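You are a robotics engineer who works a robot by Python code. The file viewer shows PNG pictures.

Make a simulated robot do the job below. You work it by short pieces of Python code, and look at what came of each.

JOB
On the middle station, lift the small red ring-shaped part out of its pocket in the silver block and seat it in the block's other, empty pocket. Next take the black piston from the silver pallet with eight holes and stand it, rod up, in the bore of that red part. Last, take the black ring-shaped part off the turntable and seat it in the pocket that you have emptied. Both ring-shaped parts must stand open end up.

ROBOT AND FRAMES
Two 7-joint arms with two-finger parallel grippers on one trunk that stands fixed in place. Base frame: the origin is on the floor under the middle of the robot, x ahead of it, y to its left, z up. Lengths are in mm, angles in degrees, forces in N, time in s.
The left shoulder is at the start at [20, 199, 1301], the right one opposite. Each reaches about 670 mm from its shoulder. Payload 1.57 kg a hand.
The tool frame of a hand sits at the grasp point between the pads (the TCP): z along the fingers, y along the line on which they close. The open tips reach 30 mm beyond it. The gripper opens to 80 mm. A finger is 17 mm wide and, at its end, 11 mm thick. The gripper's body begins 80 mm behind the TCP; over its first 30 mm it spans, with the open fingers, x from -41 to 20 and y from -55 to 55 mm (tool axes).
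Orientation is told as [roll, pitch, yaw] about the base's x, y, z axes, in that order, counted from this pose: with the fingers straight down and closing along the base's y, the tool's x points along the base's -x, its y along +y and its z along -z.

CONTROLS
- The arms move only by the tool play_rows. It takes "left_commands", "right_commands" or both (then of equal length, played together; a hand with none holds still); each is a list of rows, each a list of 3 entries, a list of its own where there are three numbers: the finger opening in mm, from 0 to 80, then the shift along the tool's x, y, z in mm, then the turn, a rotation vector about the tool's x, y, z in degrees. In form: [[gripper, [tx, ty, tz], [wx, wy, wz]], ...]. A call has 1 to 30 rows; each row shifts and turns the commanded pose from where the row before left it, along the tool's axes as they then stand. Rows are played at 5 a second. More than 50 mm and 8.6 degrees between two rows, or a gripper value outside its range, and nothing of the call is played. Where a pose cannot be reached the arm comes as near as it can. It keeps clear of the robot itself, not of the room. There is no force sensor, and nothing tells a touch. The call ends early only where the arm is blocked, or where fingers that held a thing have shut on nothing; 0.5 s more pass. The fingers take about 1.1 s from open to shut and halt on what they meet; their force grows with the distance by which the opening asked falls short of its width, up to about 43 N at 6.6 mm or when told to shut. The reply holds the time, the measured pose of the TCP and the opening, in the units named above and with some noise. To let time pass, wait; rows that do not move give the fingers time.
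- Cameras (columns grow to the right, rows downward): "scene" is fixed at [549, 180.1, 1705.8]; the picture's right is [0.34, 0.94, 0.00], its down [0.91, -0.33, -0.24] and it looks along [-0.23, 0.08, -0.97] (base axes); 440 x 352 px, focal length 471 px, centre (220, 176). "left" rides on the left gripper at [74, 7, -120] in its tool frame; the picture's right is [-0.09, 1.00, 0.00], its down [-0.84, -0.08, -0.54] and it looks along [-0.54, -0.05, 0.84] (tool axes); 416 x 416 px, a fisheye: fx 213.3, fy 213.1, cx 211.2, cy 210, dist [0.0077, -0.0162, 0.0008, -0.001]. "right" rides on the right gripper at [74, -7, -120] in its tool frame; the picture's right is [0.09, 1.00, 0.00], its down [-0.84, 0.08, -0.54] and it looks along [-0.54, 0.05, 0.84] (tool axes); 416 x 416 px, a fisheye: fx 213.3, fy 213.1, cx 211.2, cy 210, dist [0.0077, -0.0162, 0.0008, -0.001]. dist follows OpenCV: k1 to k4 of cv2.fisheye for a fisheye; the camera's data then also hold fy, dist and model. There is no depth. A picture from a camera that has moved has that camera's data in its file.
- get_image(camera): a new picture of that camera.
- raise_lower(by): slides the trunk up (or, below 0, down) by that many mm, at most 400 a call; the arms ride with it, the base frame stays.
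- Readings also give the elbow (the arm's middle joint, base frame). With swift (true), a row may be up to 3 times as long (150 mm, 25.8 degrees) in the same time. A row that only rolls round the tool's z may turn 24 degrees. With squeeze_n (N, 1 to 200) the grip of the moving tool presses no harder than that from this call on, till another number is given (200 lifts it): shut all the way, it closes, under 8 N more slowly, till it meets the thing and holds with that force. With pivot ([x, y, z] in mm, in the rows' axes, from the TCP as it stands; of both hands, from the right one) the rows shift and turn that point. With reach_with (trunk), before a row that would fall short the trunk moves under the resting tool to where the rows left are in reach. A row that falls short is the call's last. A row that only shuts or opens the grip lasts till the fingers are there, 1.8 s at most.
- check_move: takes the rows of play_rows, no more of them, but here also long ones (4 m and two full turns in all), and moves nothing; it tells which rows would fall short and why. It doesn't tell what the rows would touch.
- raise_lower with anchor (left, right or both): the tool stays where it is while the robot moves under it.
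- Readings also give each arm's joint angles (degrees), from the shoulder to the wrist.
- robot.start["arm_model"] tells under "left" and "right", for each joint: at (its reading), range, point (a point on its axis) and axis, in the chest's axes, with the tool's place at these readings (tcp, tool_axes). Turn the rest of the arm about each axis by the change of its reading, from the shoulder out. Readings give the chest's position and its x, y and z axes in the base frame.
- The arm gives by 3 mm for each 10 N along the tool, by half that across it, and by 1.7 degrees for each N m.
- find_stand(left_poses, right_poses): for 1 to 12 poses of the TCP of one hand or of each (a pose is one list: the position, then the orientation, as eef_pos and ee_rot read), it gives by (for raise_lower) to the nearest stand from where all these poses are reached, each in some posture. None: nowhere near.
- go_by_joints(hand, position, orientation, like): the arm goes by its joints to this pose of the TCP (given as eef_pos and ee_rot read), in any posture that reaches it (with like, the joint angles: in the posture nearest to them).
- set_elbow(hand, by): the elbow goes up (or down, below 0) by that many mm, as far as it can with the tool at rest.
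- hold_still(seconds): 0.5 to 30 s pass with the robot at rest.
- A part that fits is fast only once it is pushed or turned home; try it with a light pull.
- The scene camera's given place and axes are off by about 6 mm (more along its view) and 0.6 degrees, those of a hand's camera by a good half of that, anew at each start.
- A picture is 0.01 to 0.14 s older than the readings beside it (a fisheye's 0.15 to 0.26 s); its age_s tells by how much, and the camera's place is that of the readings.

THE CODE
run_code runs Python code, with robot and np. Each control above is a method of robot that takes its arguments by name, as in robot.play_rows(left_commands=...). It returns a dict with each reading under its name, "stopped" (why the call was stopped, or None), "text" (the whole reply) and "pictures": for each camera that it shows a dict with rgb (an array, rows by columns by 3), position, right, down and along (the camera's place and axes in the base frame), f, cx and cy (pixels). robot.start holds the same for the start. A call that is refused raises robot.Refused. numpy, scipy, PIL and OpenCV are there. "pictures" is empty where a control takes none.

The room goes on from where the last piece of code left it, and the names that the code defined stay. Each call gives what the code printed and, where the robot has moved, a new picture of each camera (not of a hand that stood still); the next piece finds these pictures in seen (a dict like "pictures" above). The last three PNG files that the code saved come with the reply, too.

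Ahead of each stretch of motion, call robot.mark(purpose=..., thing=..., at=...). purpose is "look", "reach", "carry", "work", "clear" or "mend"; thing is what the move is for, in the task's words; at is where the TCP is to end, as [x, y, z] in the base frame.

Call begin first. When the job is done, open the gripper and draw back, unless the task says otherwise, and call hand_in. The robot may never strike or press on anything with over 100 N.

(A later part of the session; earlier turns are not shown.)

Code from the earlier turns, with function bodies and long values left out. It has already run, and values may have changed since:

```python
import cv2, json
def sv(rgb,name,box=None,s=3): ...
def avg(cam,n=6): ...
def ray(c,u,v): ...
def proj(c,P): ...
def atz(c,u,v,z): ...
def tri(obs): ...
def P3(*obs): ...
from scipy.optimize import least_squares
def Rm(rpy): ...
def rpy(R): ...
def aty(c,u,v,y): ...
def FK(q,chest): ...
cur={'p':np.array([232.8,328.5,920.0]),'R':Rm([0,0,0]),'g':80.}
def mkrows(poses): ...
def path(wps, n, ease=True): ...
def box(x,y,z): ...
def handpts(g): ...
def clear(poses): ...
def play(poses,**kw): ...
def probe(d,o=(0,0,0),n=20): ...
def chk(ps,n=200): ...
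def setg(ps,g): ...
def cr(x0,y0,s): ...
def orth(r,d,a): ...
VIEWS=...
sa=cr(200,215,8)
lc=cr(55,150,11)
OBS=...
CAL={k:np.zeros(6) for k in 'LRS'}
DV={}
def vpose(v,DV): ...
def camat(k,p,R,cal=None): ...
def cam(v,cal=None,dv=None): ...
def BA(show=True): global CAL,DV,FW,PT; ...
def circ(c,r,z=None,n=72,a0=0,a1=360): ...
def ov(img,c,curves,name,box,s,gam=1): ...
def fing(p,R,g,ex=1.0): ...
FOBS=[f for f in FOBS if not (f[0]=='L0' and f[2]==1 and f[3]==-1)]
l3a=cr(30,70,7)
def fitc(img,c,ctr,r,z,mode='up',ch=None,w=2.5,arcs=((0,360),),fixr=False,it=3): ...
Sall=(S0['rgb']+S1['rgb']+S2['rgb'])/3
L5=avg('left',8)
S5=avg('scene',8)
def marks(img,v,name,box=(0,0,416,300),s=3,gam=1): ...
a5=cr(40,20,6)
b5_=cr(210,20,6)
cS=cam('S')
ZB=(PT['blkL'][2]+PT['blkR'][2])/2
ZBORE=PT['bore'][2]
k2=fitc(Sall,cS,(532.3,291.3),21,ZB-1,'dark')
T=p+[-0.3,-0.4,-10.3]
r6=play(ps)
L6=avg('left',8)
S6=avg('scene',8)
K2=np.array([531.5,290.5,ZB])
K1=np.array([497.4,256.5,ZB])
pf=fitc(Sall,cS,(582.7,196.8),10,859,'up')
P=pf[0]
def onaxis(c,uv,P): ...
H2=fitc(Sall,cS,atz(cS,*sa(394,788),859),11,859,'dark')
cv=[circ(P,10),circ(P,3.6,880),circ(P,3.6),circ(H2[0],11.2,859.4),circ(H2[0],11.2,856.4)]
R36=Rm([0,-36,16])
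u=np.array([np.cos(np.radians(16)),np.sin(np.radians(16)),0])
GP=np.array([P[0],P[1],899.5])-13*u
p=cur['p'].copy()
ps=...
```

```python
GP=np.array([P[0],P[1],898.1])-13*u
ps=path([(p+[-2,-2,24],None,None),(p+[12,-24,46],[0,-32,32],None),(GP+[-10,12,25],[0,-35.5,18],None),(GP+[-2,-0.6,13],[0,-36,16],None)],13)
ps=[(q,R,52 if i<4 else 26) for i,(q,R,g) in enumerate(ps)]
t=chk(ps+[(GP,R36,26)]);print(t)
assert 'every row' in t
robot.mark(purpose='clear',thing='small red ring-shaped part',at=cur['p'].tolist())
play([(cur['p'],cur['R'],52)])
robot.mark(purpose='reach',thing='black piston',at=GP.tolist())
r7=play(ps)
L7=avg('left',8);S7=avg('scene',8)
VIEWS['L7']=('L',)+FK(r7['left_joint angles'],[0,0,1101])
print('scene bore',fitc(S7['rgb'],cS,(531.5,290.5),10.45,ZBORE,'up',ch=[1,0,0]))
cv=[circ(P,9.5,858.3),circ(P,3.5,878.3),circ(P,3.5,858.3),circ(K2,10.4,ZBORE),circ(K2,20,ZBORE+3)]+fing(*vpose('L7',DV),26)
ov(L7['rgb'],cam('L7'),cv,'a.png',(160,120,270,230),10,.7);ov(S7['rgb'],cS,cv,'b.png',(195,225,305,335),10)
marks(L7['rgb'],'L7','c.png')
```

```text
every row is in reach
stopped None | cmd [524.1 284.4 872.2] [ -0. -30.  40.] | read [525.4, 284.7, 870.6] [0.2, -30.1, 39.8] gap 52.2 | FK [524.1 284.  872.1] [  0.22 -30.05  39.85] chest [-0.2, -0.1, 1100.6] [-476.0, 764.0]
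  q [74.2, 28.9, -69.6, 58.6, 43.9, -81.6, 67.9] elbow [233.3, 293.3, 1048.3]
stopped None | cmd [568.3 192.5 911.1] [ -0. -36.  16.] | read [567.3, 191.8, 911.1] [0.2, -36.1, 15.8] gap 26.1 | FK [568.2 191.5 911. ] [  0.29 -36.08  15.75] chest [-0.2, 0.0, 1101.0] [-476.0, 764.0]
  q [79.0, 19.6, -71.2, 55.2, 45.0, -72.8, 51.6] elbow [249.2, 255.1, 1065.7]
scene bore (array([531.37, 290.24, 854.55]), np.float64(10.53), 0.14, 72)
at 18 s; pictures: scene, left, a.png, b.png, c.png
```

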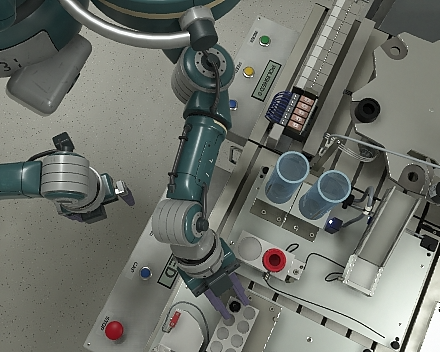

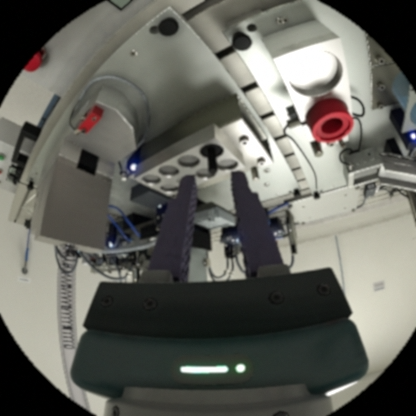

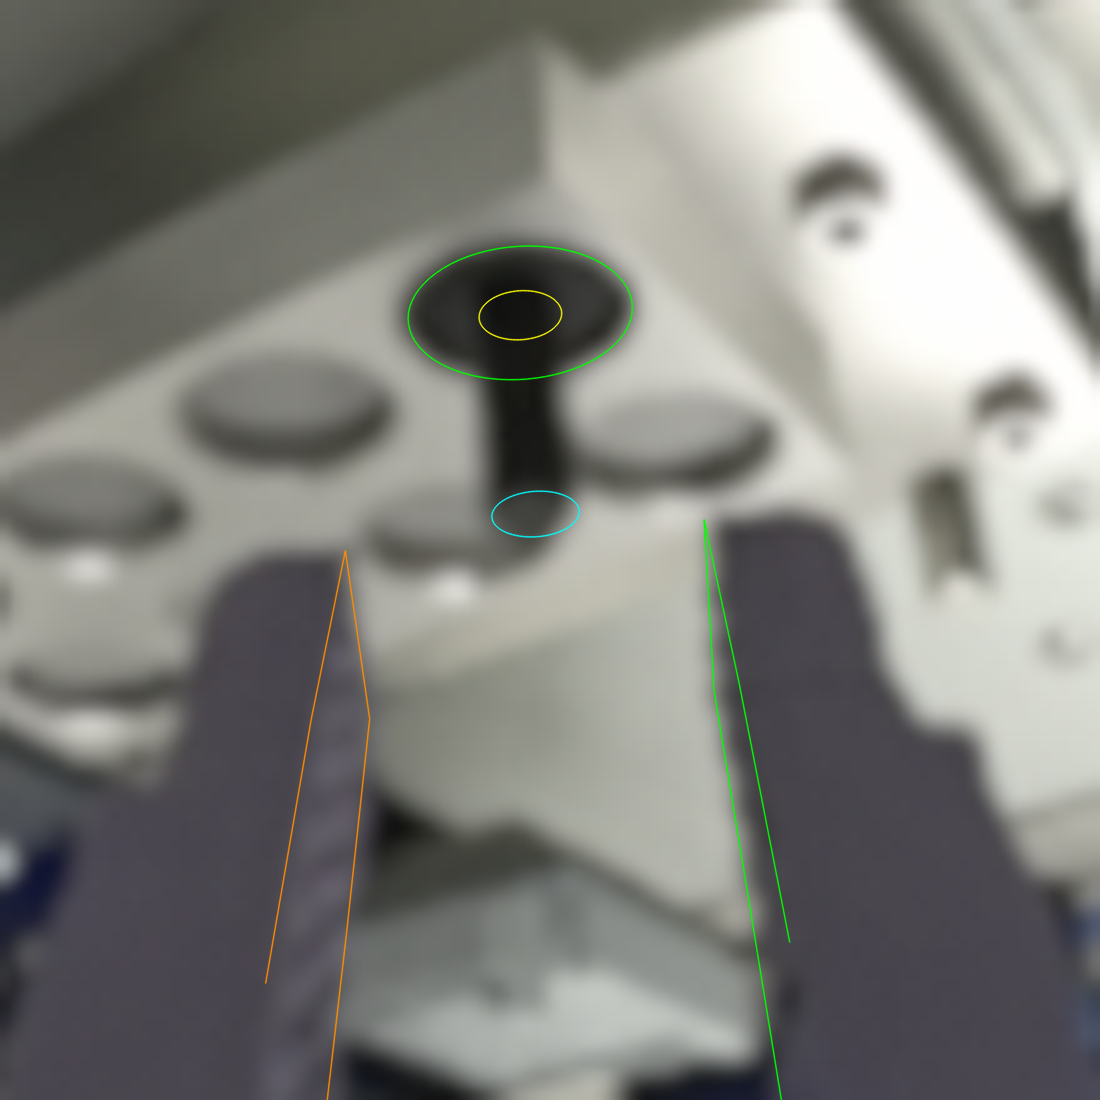

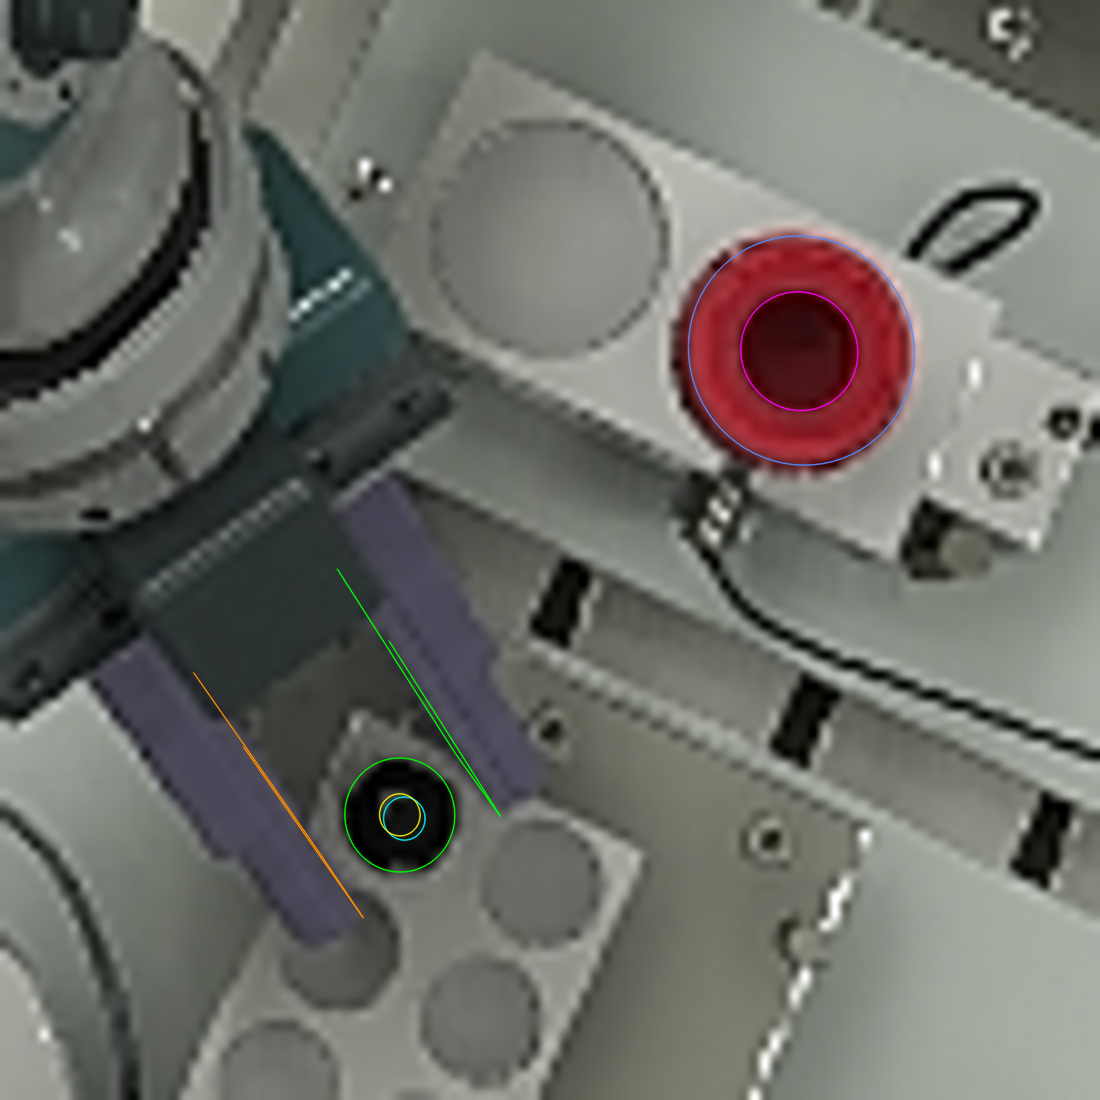

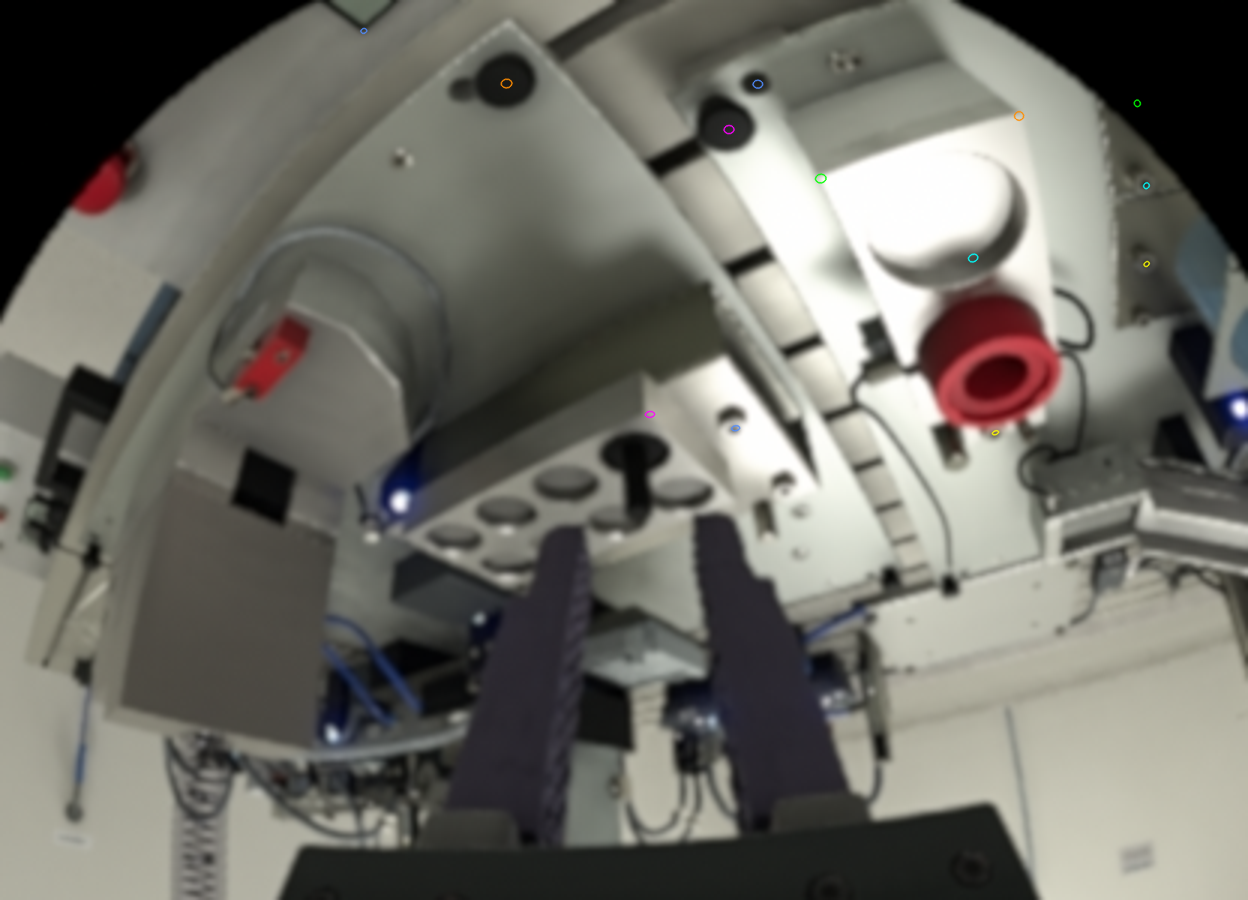

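```python
print('pocket1 scene',fitc(S7['rgb'],cS,(497.4,256.5),21,ZB-1,'dark'))
pf_,Rf_=vpose('L7',DV);print('rod in tool',Rf_.T@(np.array([P[0],P[1],875])-pf_))
robot.mark(purpose='reach',thing='black piston',at=GP.tolist())
ps=path([(GP,None,None)],4)
r8=play(ps+[(GP,R36,0)],squeeze_n=20)
L8=avg('left',8);S8=avg('scene',8)
VIEWS['L8']=('L',)+FK(r8['left_joint angles'],[0,0,1101])
cv=[circ(P,9.5,858.3),circ(P,3.5,878.3),circ(P,3.5,858.3)]+fing(*vpose('L8',DV),6)
ov(L8['rgb'],cam('L8'),cv,'a.png',(170,130,260,220),12,.6);ov(S8['rgb'],cS,cv,'b.png',(205,275,265,335),14,.7)
```

```text
pocket1 scene (array([497.18, 256.8 , 839.4 ]), np.float64(20.67), 0.33, 67)
rod in tool [ 8.75591118  0.85588501 38.19538048]
stopped None | cmd [570.3 193.1 898.1] [ -0. -36.  16.] | read [570.1, 192.9, 898.4] [0.4, -36.1, 15.8] gap 6.3 | FK [569.8 192.8 897.6] [  0.29 -36.08  15.7 ] chest [-0.2, 0.0, 1101.0] [-476.0, 764.0]
  q [77.5, 19.1, -71.3, 53.6, 44.2, -70.7, 51.4] elbow [249.9, 254.7, 1055.0]
at 21 s; pictures: scene, left, a.png, b.png
```

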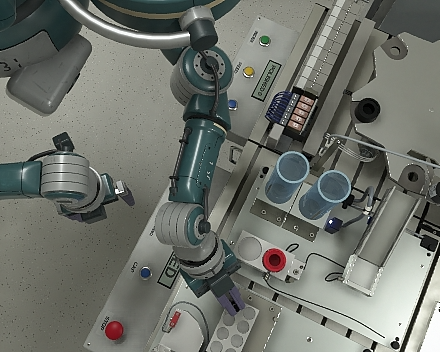

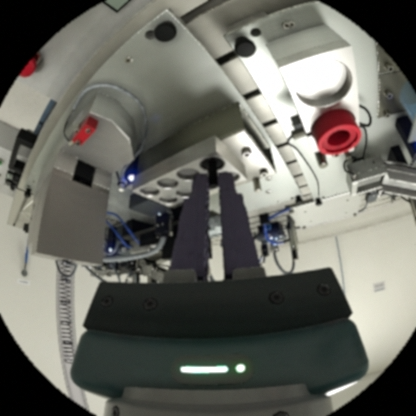

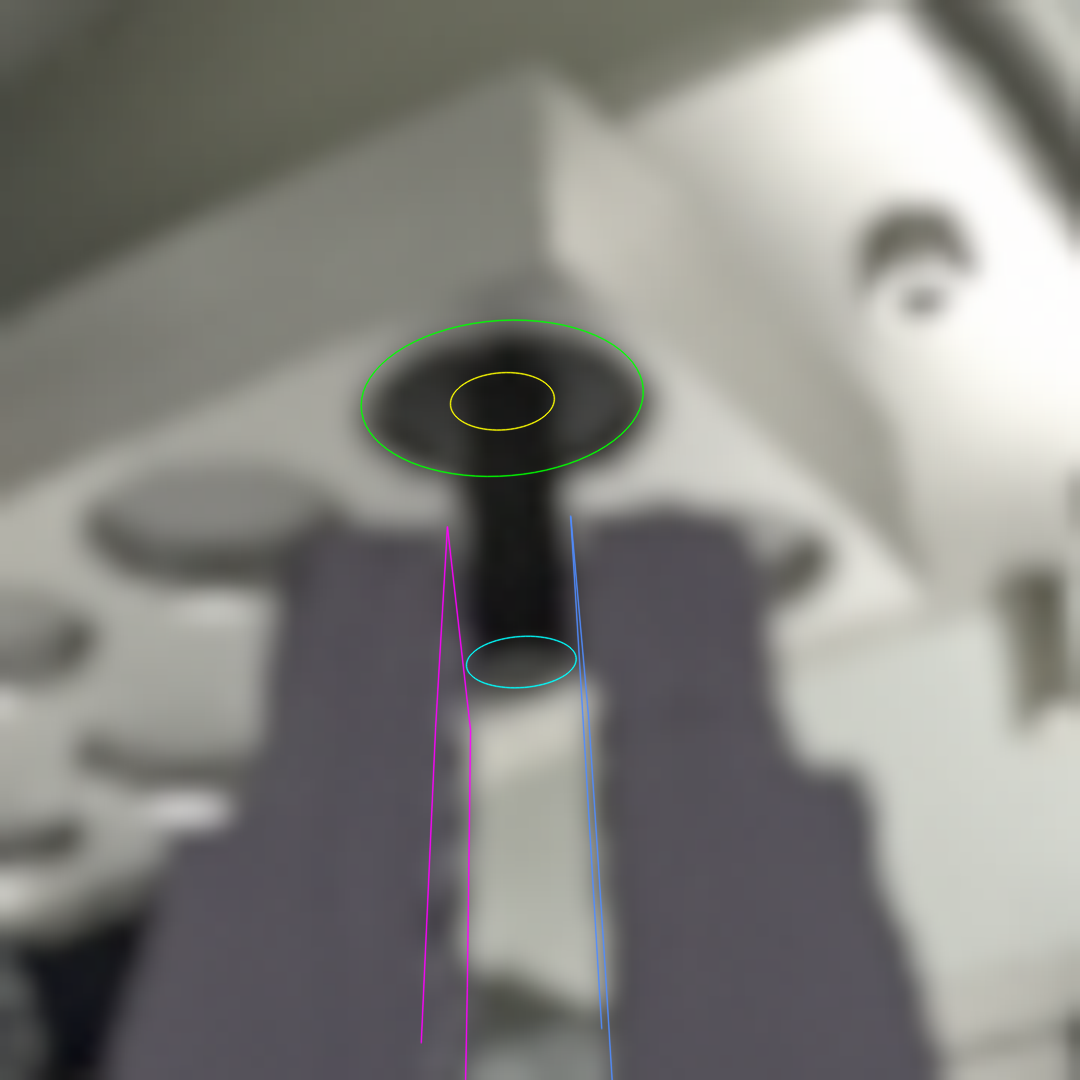

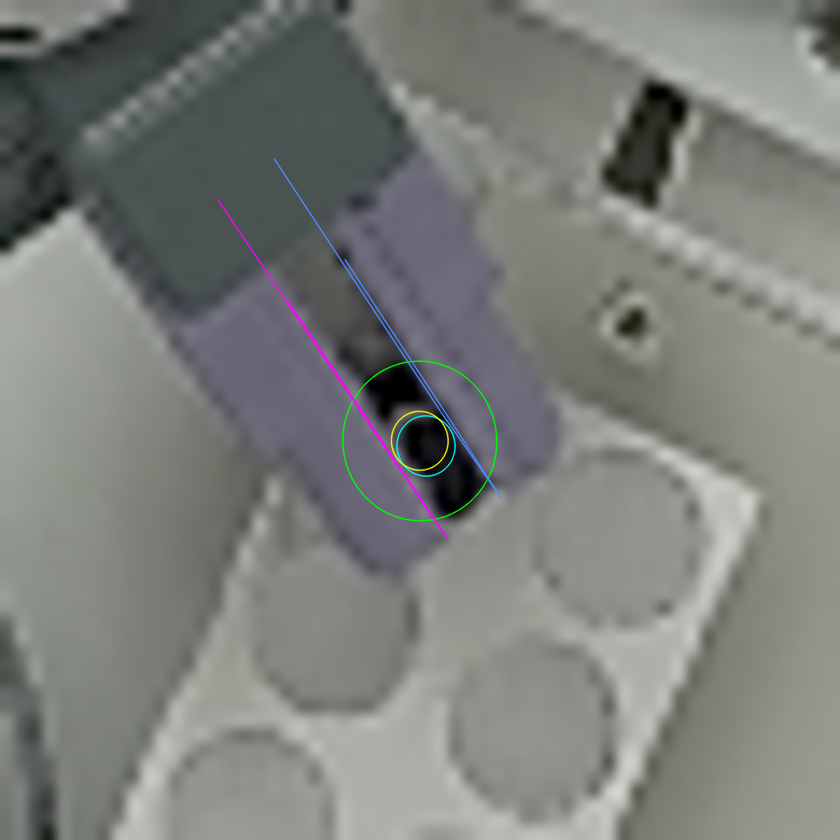

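```python
B=np.array([531.37,290.24,ZBORE]);YW=36
u2=np.array([np.cos(np.radians(YW)),np.sin(np.radians(YW)),0])
HP=np.array([B[0],B[1],904.0])-13*u2
p=cur['p'].copy()
ps=path([(p+[0,0,12],None,None),(p+(HP-p)*.12+[0,0,21],[0,-36,18],None),(p+(HP-p)*.88+[0,0,15],[0,-36,YW-2],None),(HP+[0,0,6],[0,-36,YW],None),(HP,None,None)],14)
t=chk(ps+[(HP-[0,0,16],ps[-1][1],0)]);print(HP,t,clear(ps));assert 'every row' in t
robot.mark(purpose='carry',thing='black piston',at=(HP-[0,0,16]).tolist())
r9=play(ps)
L9=avg('left',10);S9=avg('scene',10)
VIEWS['L9']=('L',)+FK(r9['left_joint angles'],[0,0,1101])
dz=5.9
cv=[circ(B,9.5,858.3+dz),circ(B,3.5,878.3+dz),circ(B,10.45),circ(B,20,ZBORE+3)]
ov(L9['rgb'],cam('L9'),cv,'a.png',(170,120,260,210),12,.6);ov(S9['rgb'],cS,cv,'b.png',(245,230,305,290),14,.7)
marks(L9['rgb'],'L9','c.png',(30,0,370,230),4)
```

```text
[520.85277907 282.59879172 904.        ] every row is in reach 33.7
stopped None | cmd [520.9 282.6 904. ] [  0. -36.  36.] | read [521.7, 281.7, 903.6] [0.0, -36.1, 35.9] gap 6.3 | FK [521.1 282.3 904.1] [-2.000e-02 -3.610e+01  3.604e+01] chest [-0.2, 0.0, 1100.8] [-476.0, 764.0]
  q [75.6, 34.8, -71.3, 72.5, 41.5, -84.0, 71.0] elbow [224.3, 314.4, 1054.4]
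at 24 s; pictures: scene, left, a.png, b.png, c.png
```

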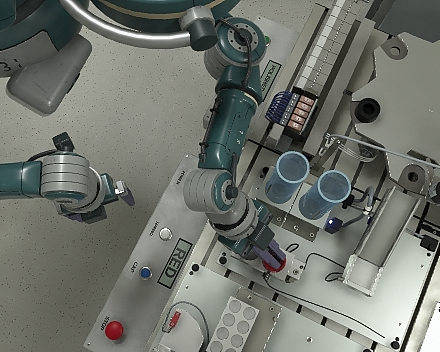

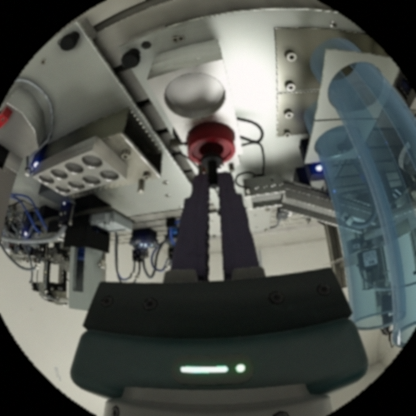

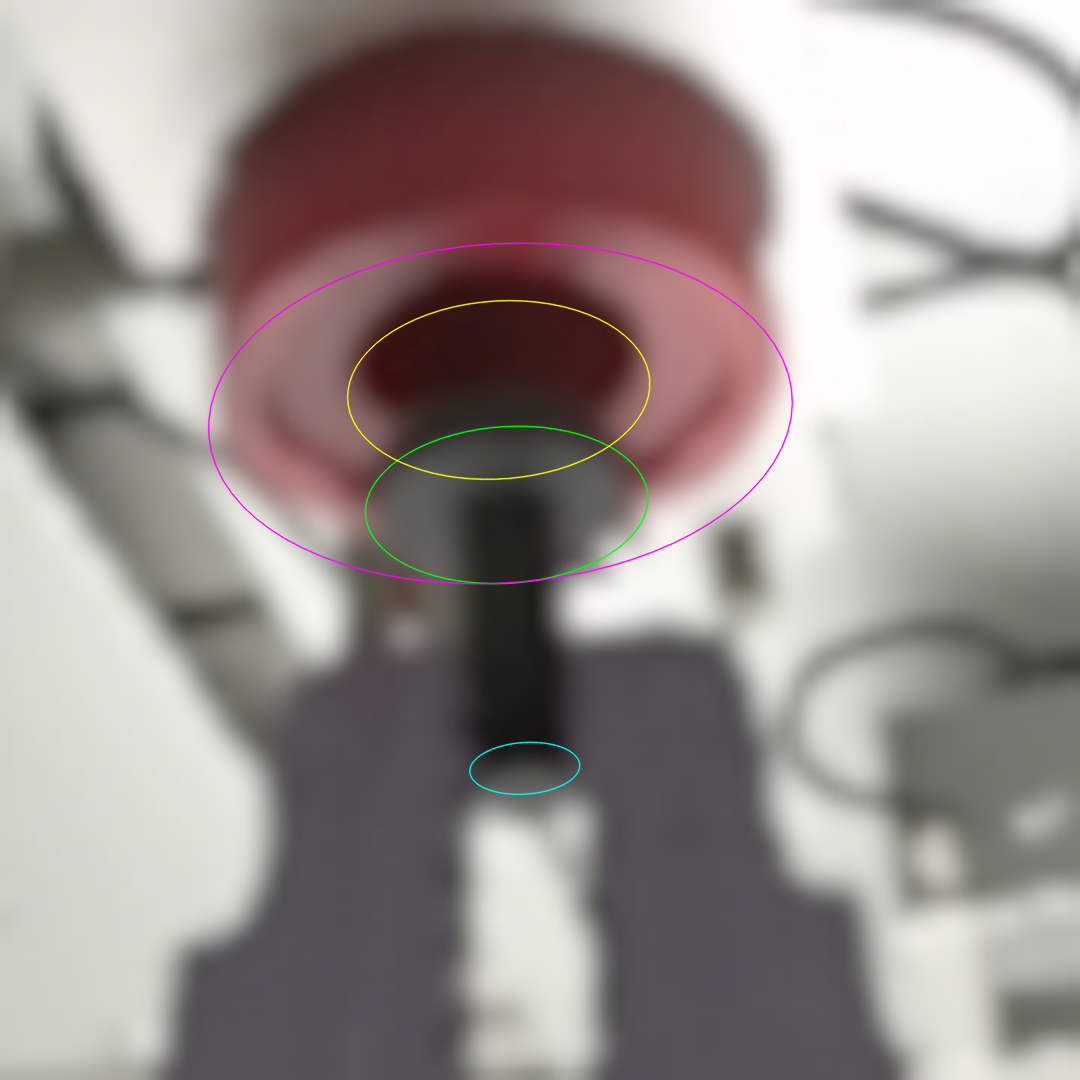

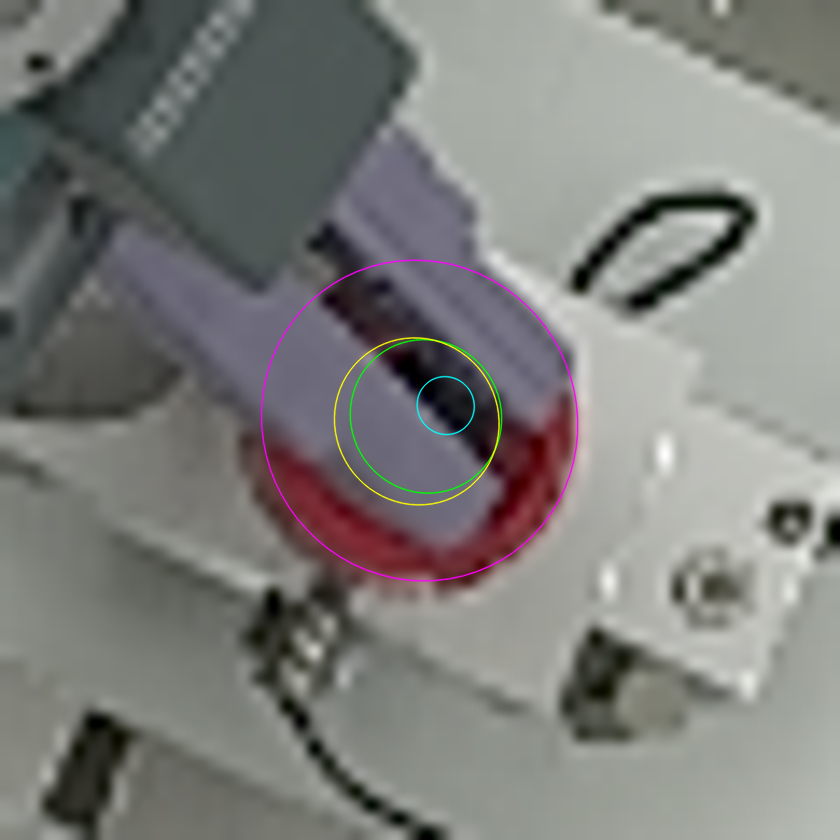

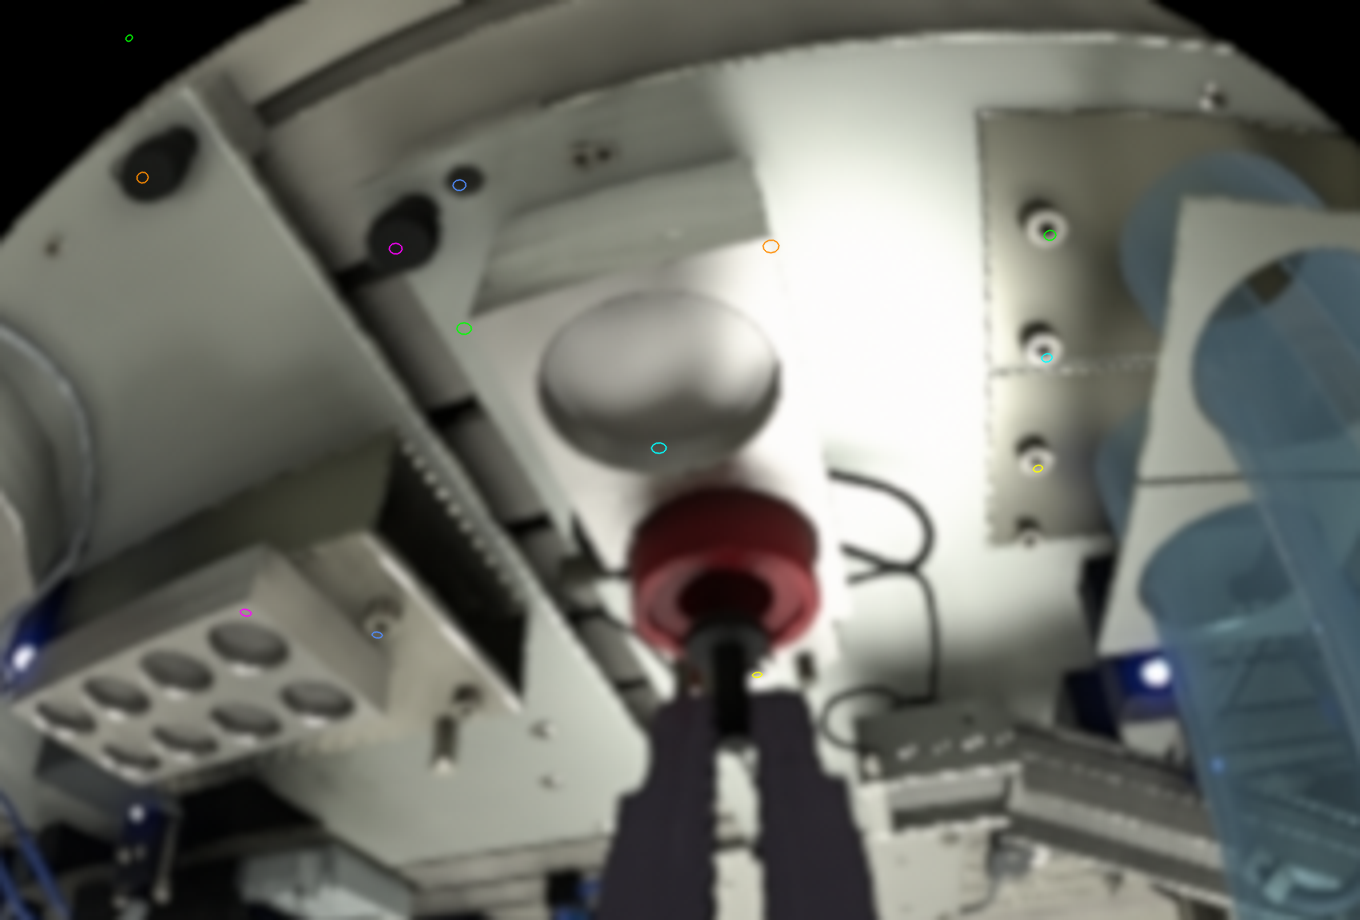

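```python
sv(L9['rgb'],'a.png',(40,20,220,220),6)
sv(L9['rgb'],'b.png',(200,10,350,160),7)
sv(L8['rgb'],'c.png',(140,10,400,190),5)
```

```text
at 24 s; pictures: a.png, b.png, c.png
```

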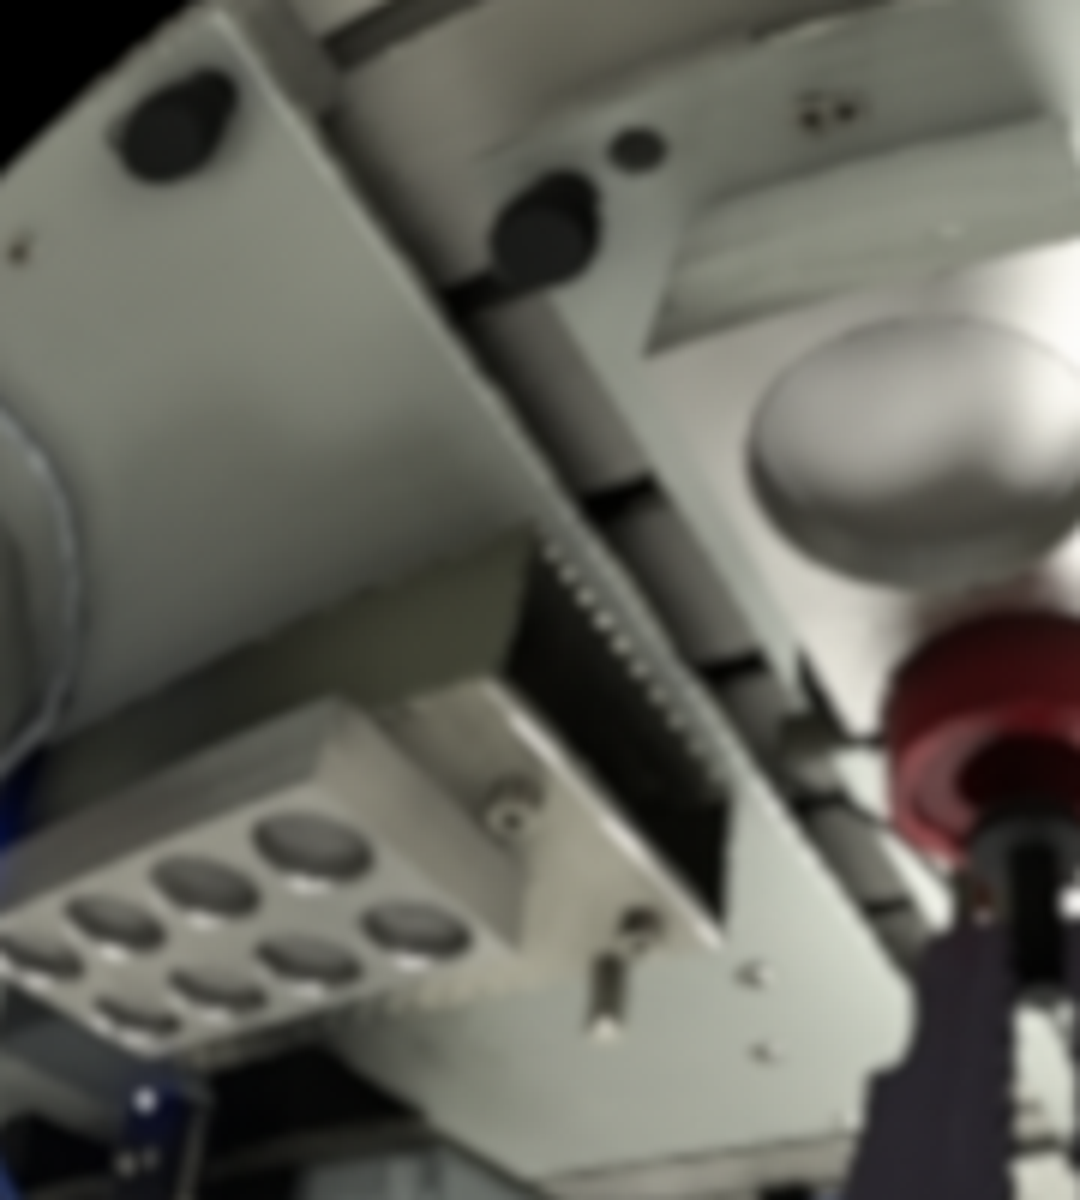

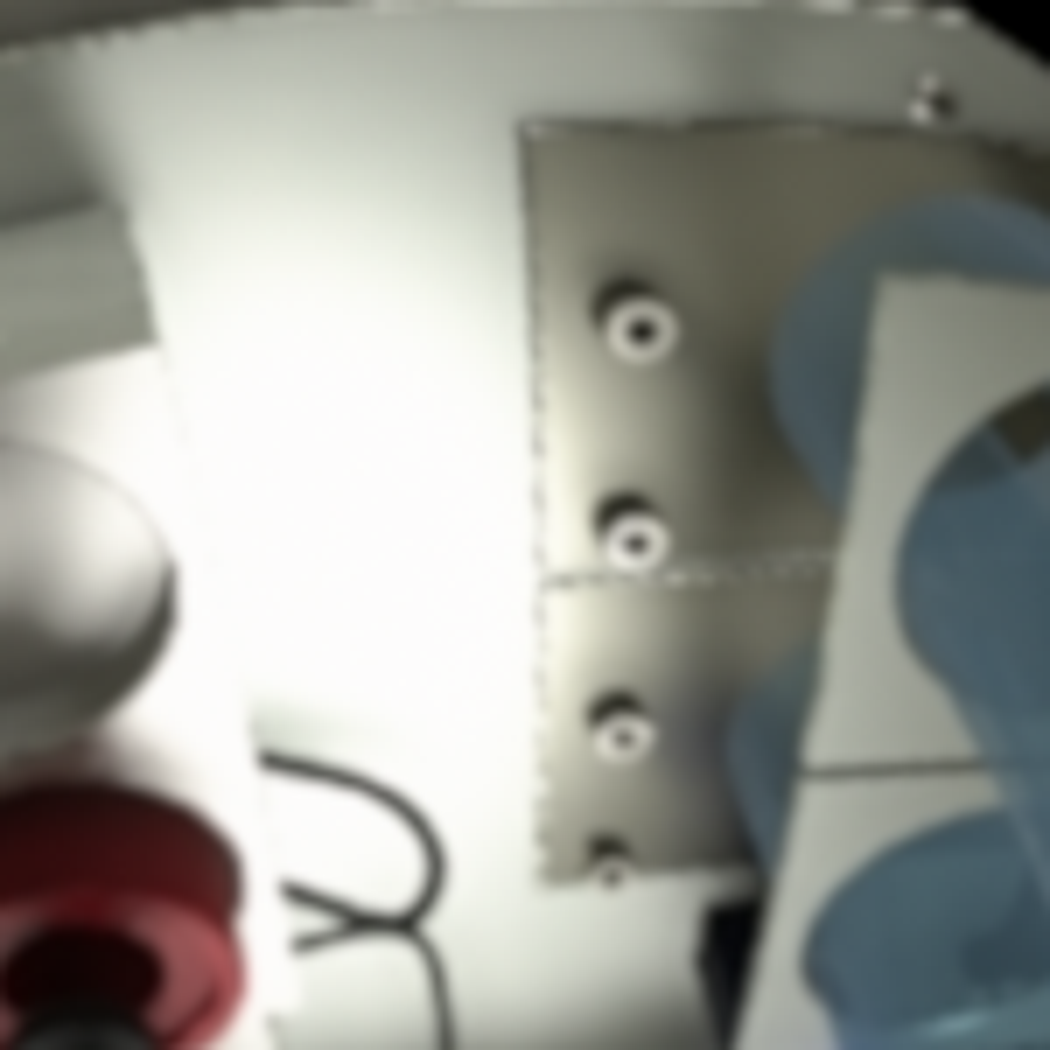

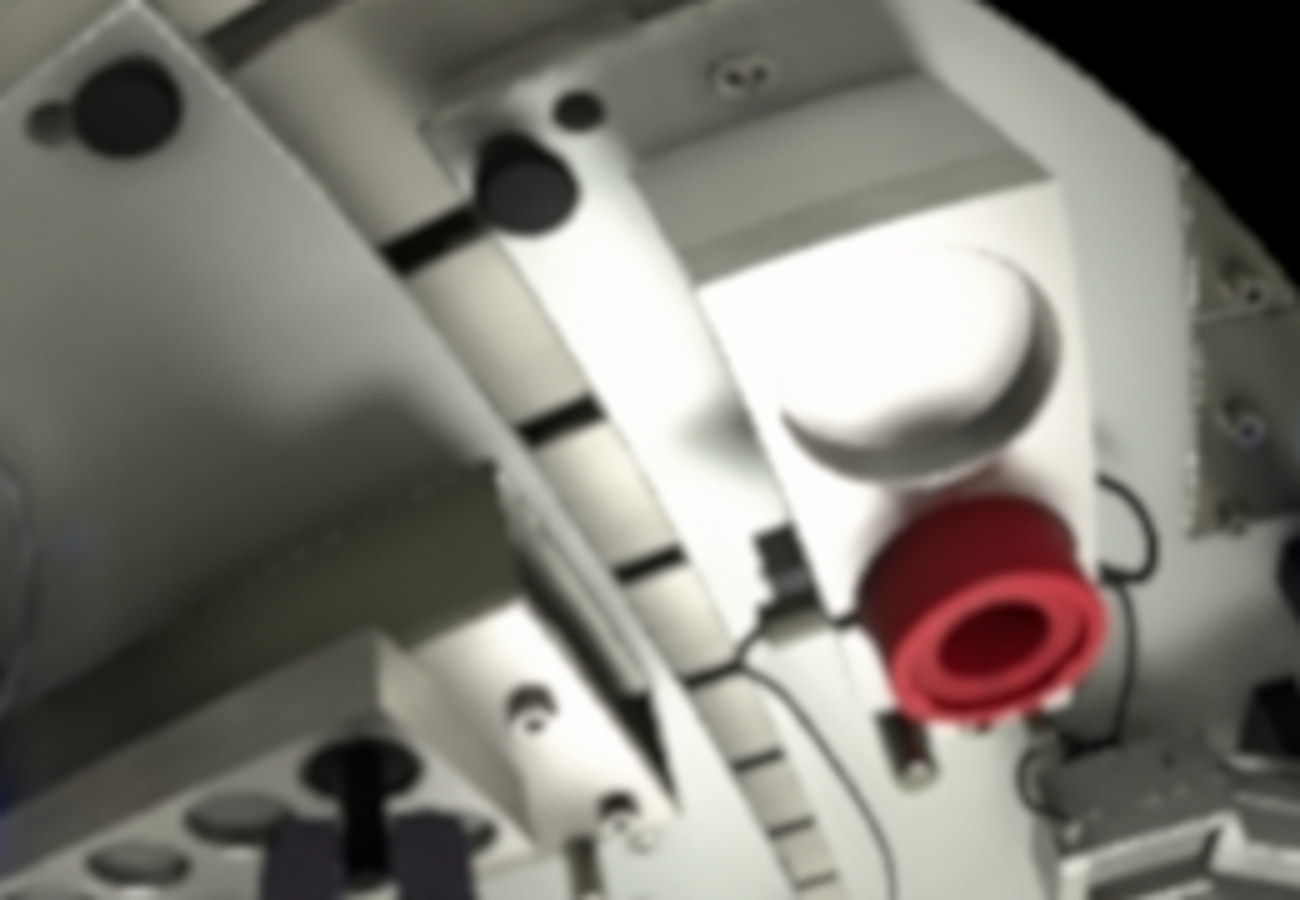

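```python
a9=cr(40,20,6);b9=cr(200,10,7);c8=cr(140,10,5);d8=cr(170,130,12);d7=cr(160,120,10)
for n,uv in {'knobB':a9(163,139),'knobA':a9(539,246),'holeA':a9(636,149),'blkR':a9(645,358),'palC':a9(313,783),'palscr':a9(512,821),'blkL':b9(159,344),'scr1':b9(642,331),'scr2':b9(636,542),'scr3':b9(623,737)}.items(): OBS[n]['L9']=uv
for n,uv in {'knobB':c8(125,110),'knobA':c8(529,196),'holeA':c8(579,111),'blkR':c8(695,289),'blkL':c8(1055,177),'scr2':c8(1252,294),'scr3':c8(1249,428),'palscr':d8(921,301),'palC':d8(553,258)}.items(): OBS[n]['L8']=uv
OBS['bore2']={'S':tuple(proj(cS,B)),'L8':c8(993,640)}
OBS['palscr2']={'S':sa(576,751),'L8':c8(621,827),'L9':a9(634,940),'L5':a5(592,1082)}
OBS['pishead']={'S':tuple(proj(cS,[P[0],P[1],858.5])),'L2':lc(750,480),'L3':l3a(564,1013),'L5':a5(247,958),'L8':d8(512,408),'L9':a9(313,847)}
for v in ('L6','L7'): VIEWS.pop(v,None)
import inspect
def BA(show=True,sp=1.2,sr=.15):
    global CAL,DV,PT,FW
    names=list(OBS);vs=[v for v in VIEWS if v!='S']
    X0=[tri([(cam(v),*uv) for v,uv in OBS[n].items()])[0] for n in names]
    x0=np.r_[np.concatenate([CAL[k] for k in 'LRS']),np.concatenate([DV.get(v,np.zeros(6)) for v in vs]),FW,np.ravel(X0)]
    def un(x):
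        cal={k:x[6*i:6*i+6] for i,k in enumerate('LRS')};dv={v:x[18+6*i:24+6*i] for i,v in enumerate(vs)};j=18+6*len(vs)
        return cal,dv,x[j:j+3],x[j+3:].reshape(-1,3)
    idx={v:[i for i,n in enumerate(names) if v in OBS[n]] for v in VIEWS};UV={v:np.array([OBS[names[i]][v] for i in idx[v]]) for v in VIEWS}
    def res(x,lab=False):
        cal,dv,fw,X=un(x);C={v:cam(v,cal,dv) for v in VIEWS};o=[];L=[]
        for v in VIEWS:
            if not idx[v]: continue
            e=proj(C[v],X[idx[v]])-UV[v];o.append(e.ravel()/(0.25 if v=='S' else 0.4))
            if lab: L+=[(names[i],v,ee) for i,ee in zip(idx[v],e)]
        for v,tv,sd,xs,g,uv in FOBS:
            p,R=vpose(tv,dv);e=proj(C[v],p+R@[xs*fw[0],sd*(g/2+fw[2]),fw[1]])-uv;o.append(e/0.7);L.append(('fing',v+tv+str((sd,xs)),e))
        for k in 'LR': o.append(cal[k]/[2.5,2.5,2.5,.3,.3,.3])
        o.append(cal['S']/[5,5,8,.5,.5,.5])
        for v in vs:o.append(dv[v]/[sp,sp,sp,sr,sr,sr])
        o.append((fw-[7,30,0])/[2,.5,1])
        return L if lab else np.concatenate(o)
    s=least_squares(res,x0,loss='soft_l1',max_nfev=40);CAL,DV,FW,X=un(s.x);PT=dict(zip(names,X))
    if show:
        print('cost',s.cost,{k:v.round(2) for k,v in CAL.items()},FW.round(2));print({k:v.round(2) for k,v in DV.items()})
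        print({n:PT[n].round(1).tolist() for n in names})
        print([(a,b,e.round(1).tolist()) for a,b,e in res(s.x,True) if np.abs(e).max()>0.7])
BA();cS=cam('S')
p8,R8=vpose('L8',DV);p9,R9=vpose('L9',DV)
h=R8.T@(PT['pishead']-p8);print('head in tool',h,'now',p9+R9@h,'bore',PT['bore2'],p8,p9,rpy(R8),rpy(R9))
Hn=p9+R9@h;B=PT['bore2']
cv=[circ(Hn,9.3),circ(Hn,9.3,Hn[2]-3.5),circ(Hn,3.3,Hn[2]+20),circ(B,10.45),circ(B,20,B[2]+3)]
ov(L9['rgb'],cam('L9'),cv,'a.png',(182,130,242,195),16,.6)
H8=PT['pishead'];ov(L8['rgb'],cam('L8'),[circ(H8,9.3),circ(H8,9.3,H8[2]-3.5),circ(H8,3.3,H8[2]+20)],'b.png',(182,130,242,195),16,.6)
ov(S9['rgb'],cS,[circ(Hn,3.3,Hn[2]+20)]+fing(p9,R9,6.3),'c.png',(245,230,305,290),14,.7)
```

```text
cost 48.9663398756185 {'L': array([-1.79, -1.22, -3.12, -0.08, -0.13,  0.04]), 'R': array([-2.21, -2.09, -1.21, -0.01,  0.02,  0.09]), 'S': array([ 0.03, -2.73, -3.93, -0.3 ,  0.13, -0.71])} [ 7.67 30.05  1.33]
{'L0': array([ 0.15,  0.89,  0.09,  0.05, -0.07, -0.04]), 'L1': array([ 0.68, -0.43, -0.18,  0.01, -0.02, -0.01]), 'R0': array([ 0.52,  0.17,  0.18,  0.05,  0.  , -0.  ]), 'R1': array([-0.09, -0.6 ,  0.08, -0.02,  0.01, -0.  ]), 'L2': array([-2.03, -0.69, -0.37, -0.04,  0.15,  0.02]), 'L3': array([-0.53,  0.26,  0.54, -0.02, -0.06, -0.01]), 'L5': array([ 0.3 ,  0.72, -0.53, -0.04, -0.02,  0.01]), 'L8': array([ 0.19, -0.01, -1.13, -0.01,  0.04,  0.03]), 'L9': array([-0.09, -0.07,  2.59,  0.01, -0.03, -0.03])}
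{'scr1': [439.0, 308.1, 812.6], 'scr2': [461.6, 330.4, 812.9], 'scr3': [487.0, 355.3, 813.1], 'knobA': [499.4, 204.3, 818.0], 'holeA': [488.6, 210.6, 806.1], 'blkL': [461.6, 256.3, 840.0], 'blkR': [496.7, 220.7, 840.4], 'bore': [497.0, 256.4, 854.3], 'extscr': [562.8, 319.8, 843.6], 'palC': [563.8, 196.2, 859.2], 'palscr': [577.8, 226.4, 848.9], 'knobB': [495.0, 152.0, 817.3], 'knobC': [363.4, 339.5, 816.1], 'bluebtn': [463.3, 47.1, 703.3], 'blue2': [169.3, 342.3, 703.1], 'yellow': [106.1, 405.6, 704.9], 'green': [41.1, 471.3, 697.9], 'tube1': [413.7, 345.2, 1010.4], 'tube2': [461.2, 392.5, 1011.3], 'black': [340.5, 532.6, 922.7], 'pscr1': [178.7, 281.4, 697.0], 'pscr2': [250.9, 208.2, 698.5], 'lcd1': [438.4, 158.8, 701.1], 'lcd2': [511.5, 85.8, 696.1], 'bore2': [531.4, 290.2, 853.7], 'palscr2': [608.1, 255.8, 848.4], 'pishead': [582.5, 196.9, 858.1]}
[('palC', 'L3', [-0.9, -0.1]), ('fing', 'L2L2(-1, 1)', [0.7, -0.3]), ('fing', 'L2L2(1, 1)', [-0.5, -0.8]), ('fing', 'SL2(1, -1)', [-0.1, -0.9]), ('fing', 'SL2(-1, -1)', [-1.1, -0.9]), ('fing', 'SL0(1, 1)', [-0.0, 1.0])]
head in tool [11.91718812  0.33435454 38.76910141] now [531.54209795 290.25852241 868.38437719] bore [531.40352233 290.18542281 853.68524086] [570.01103429 192.82276057 896.44303506] [521.02179143 282.21901485 906.72318104] [  0.29444762 -36.03189561  15.72828516] [-2.73366202e-02 -3.61343439e+01  3.60197366e+01]
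at 24 s; pictures: a.png, b.png, c.png
```

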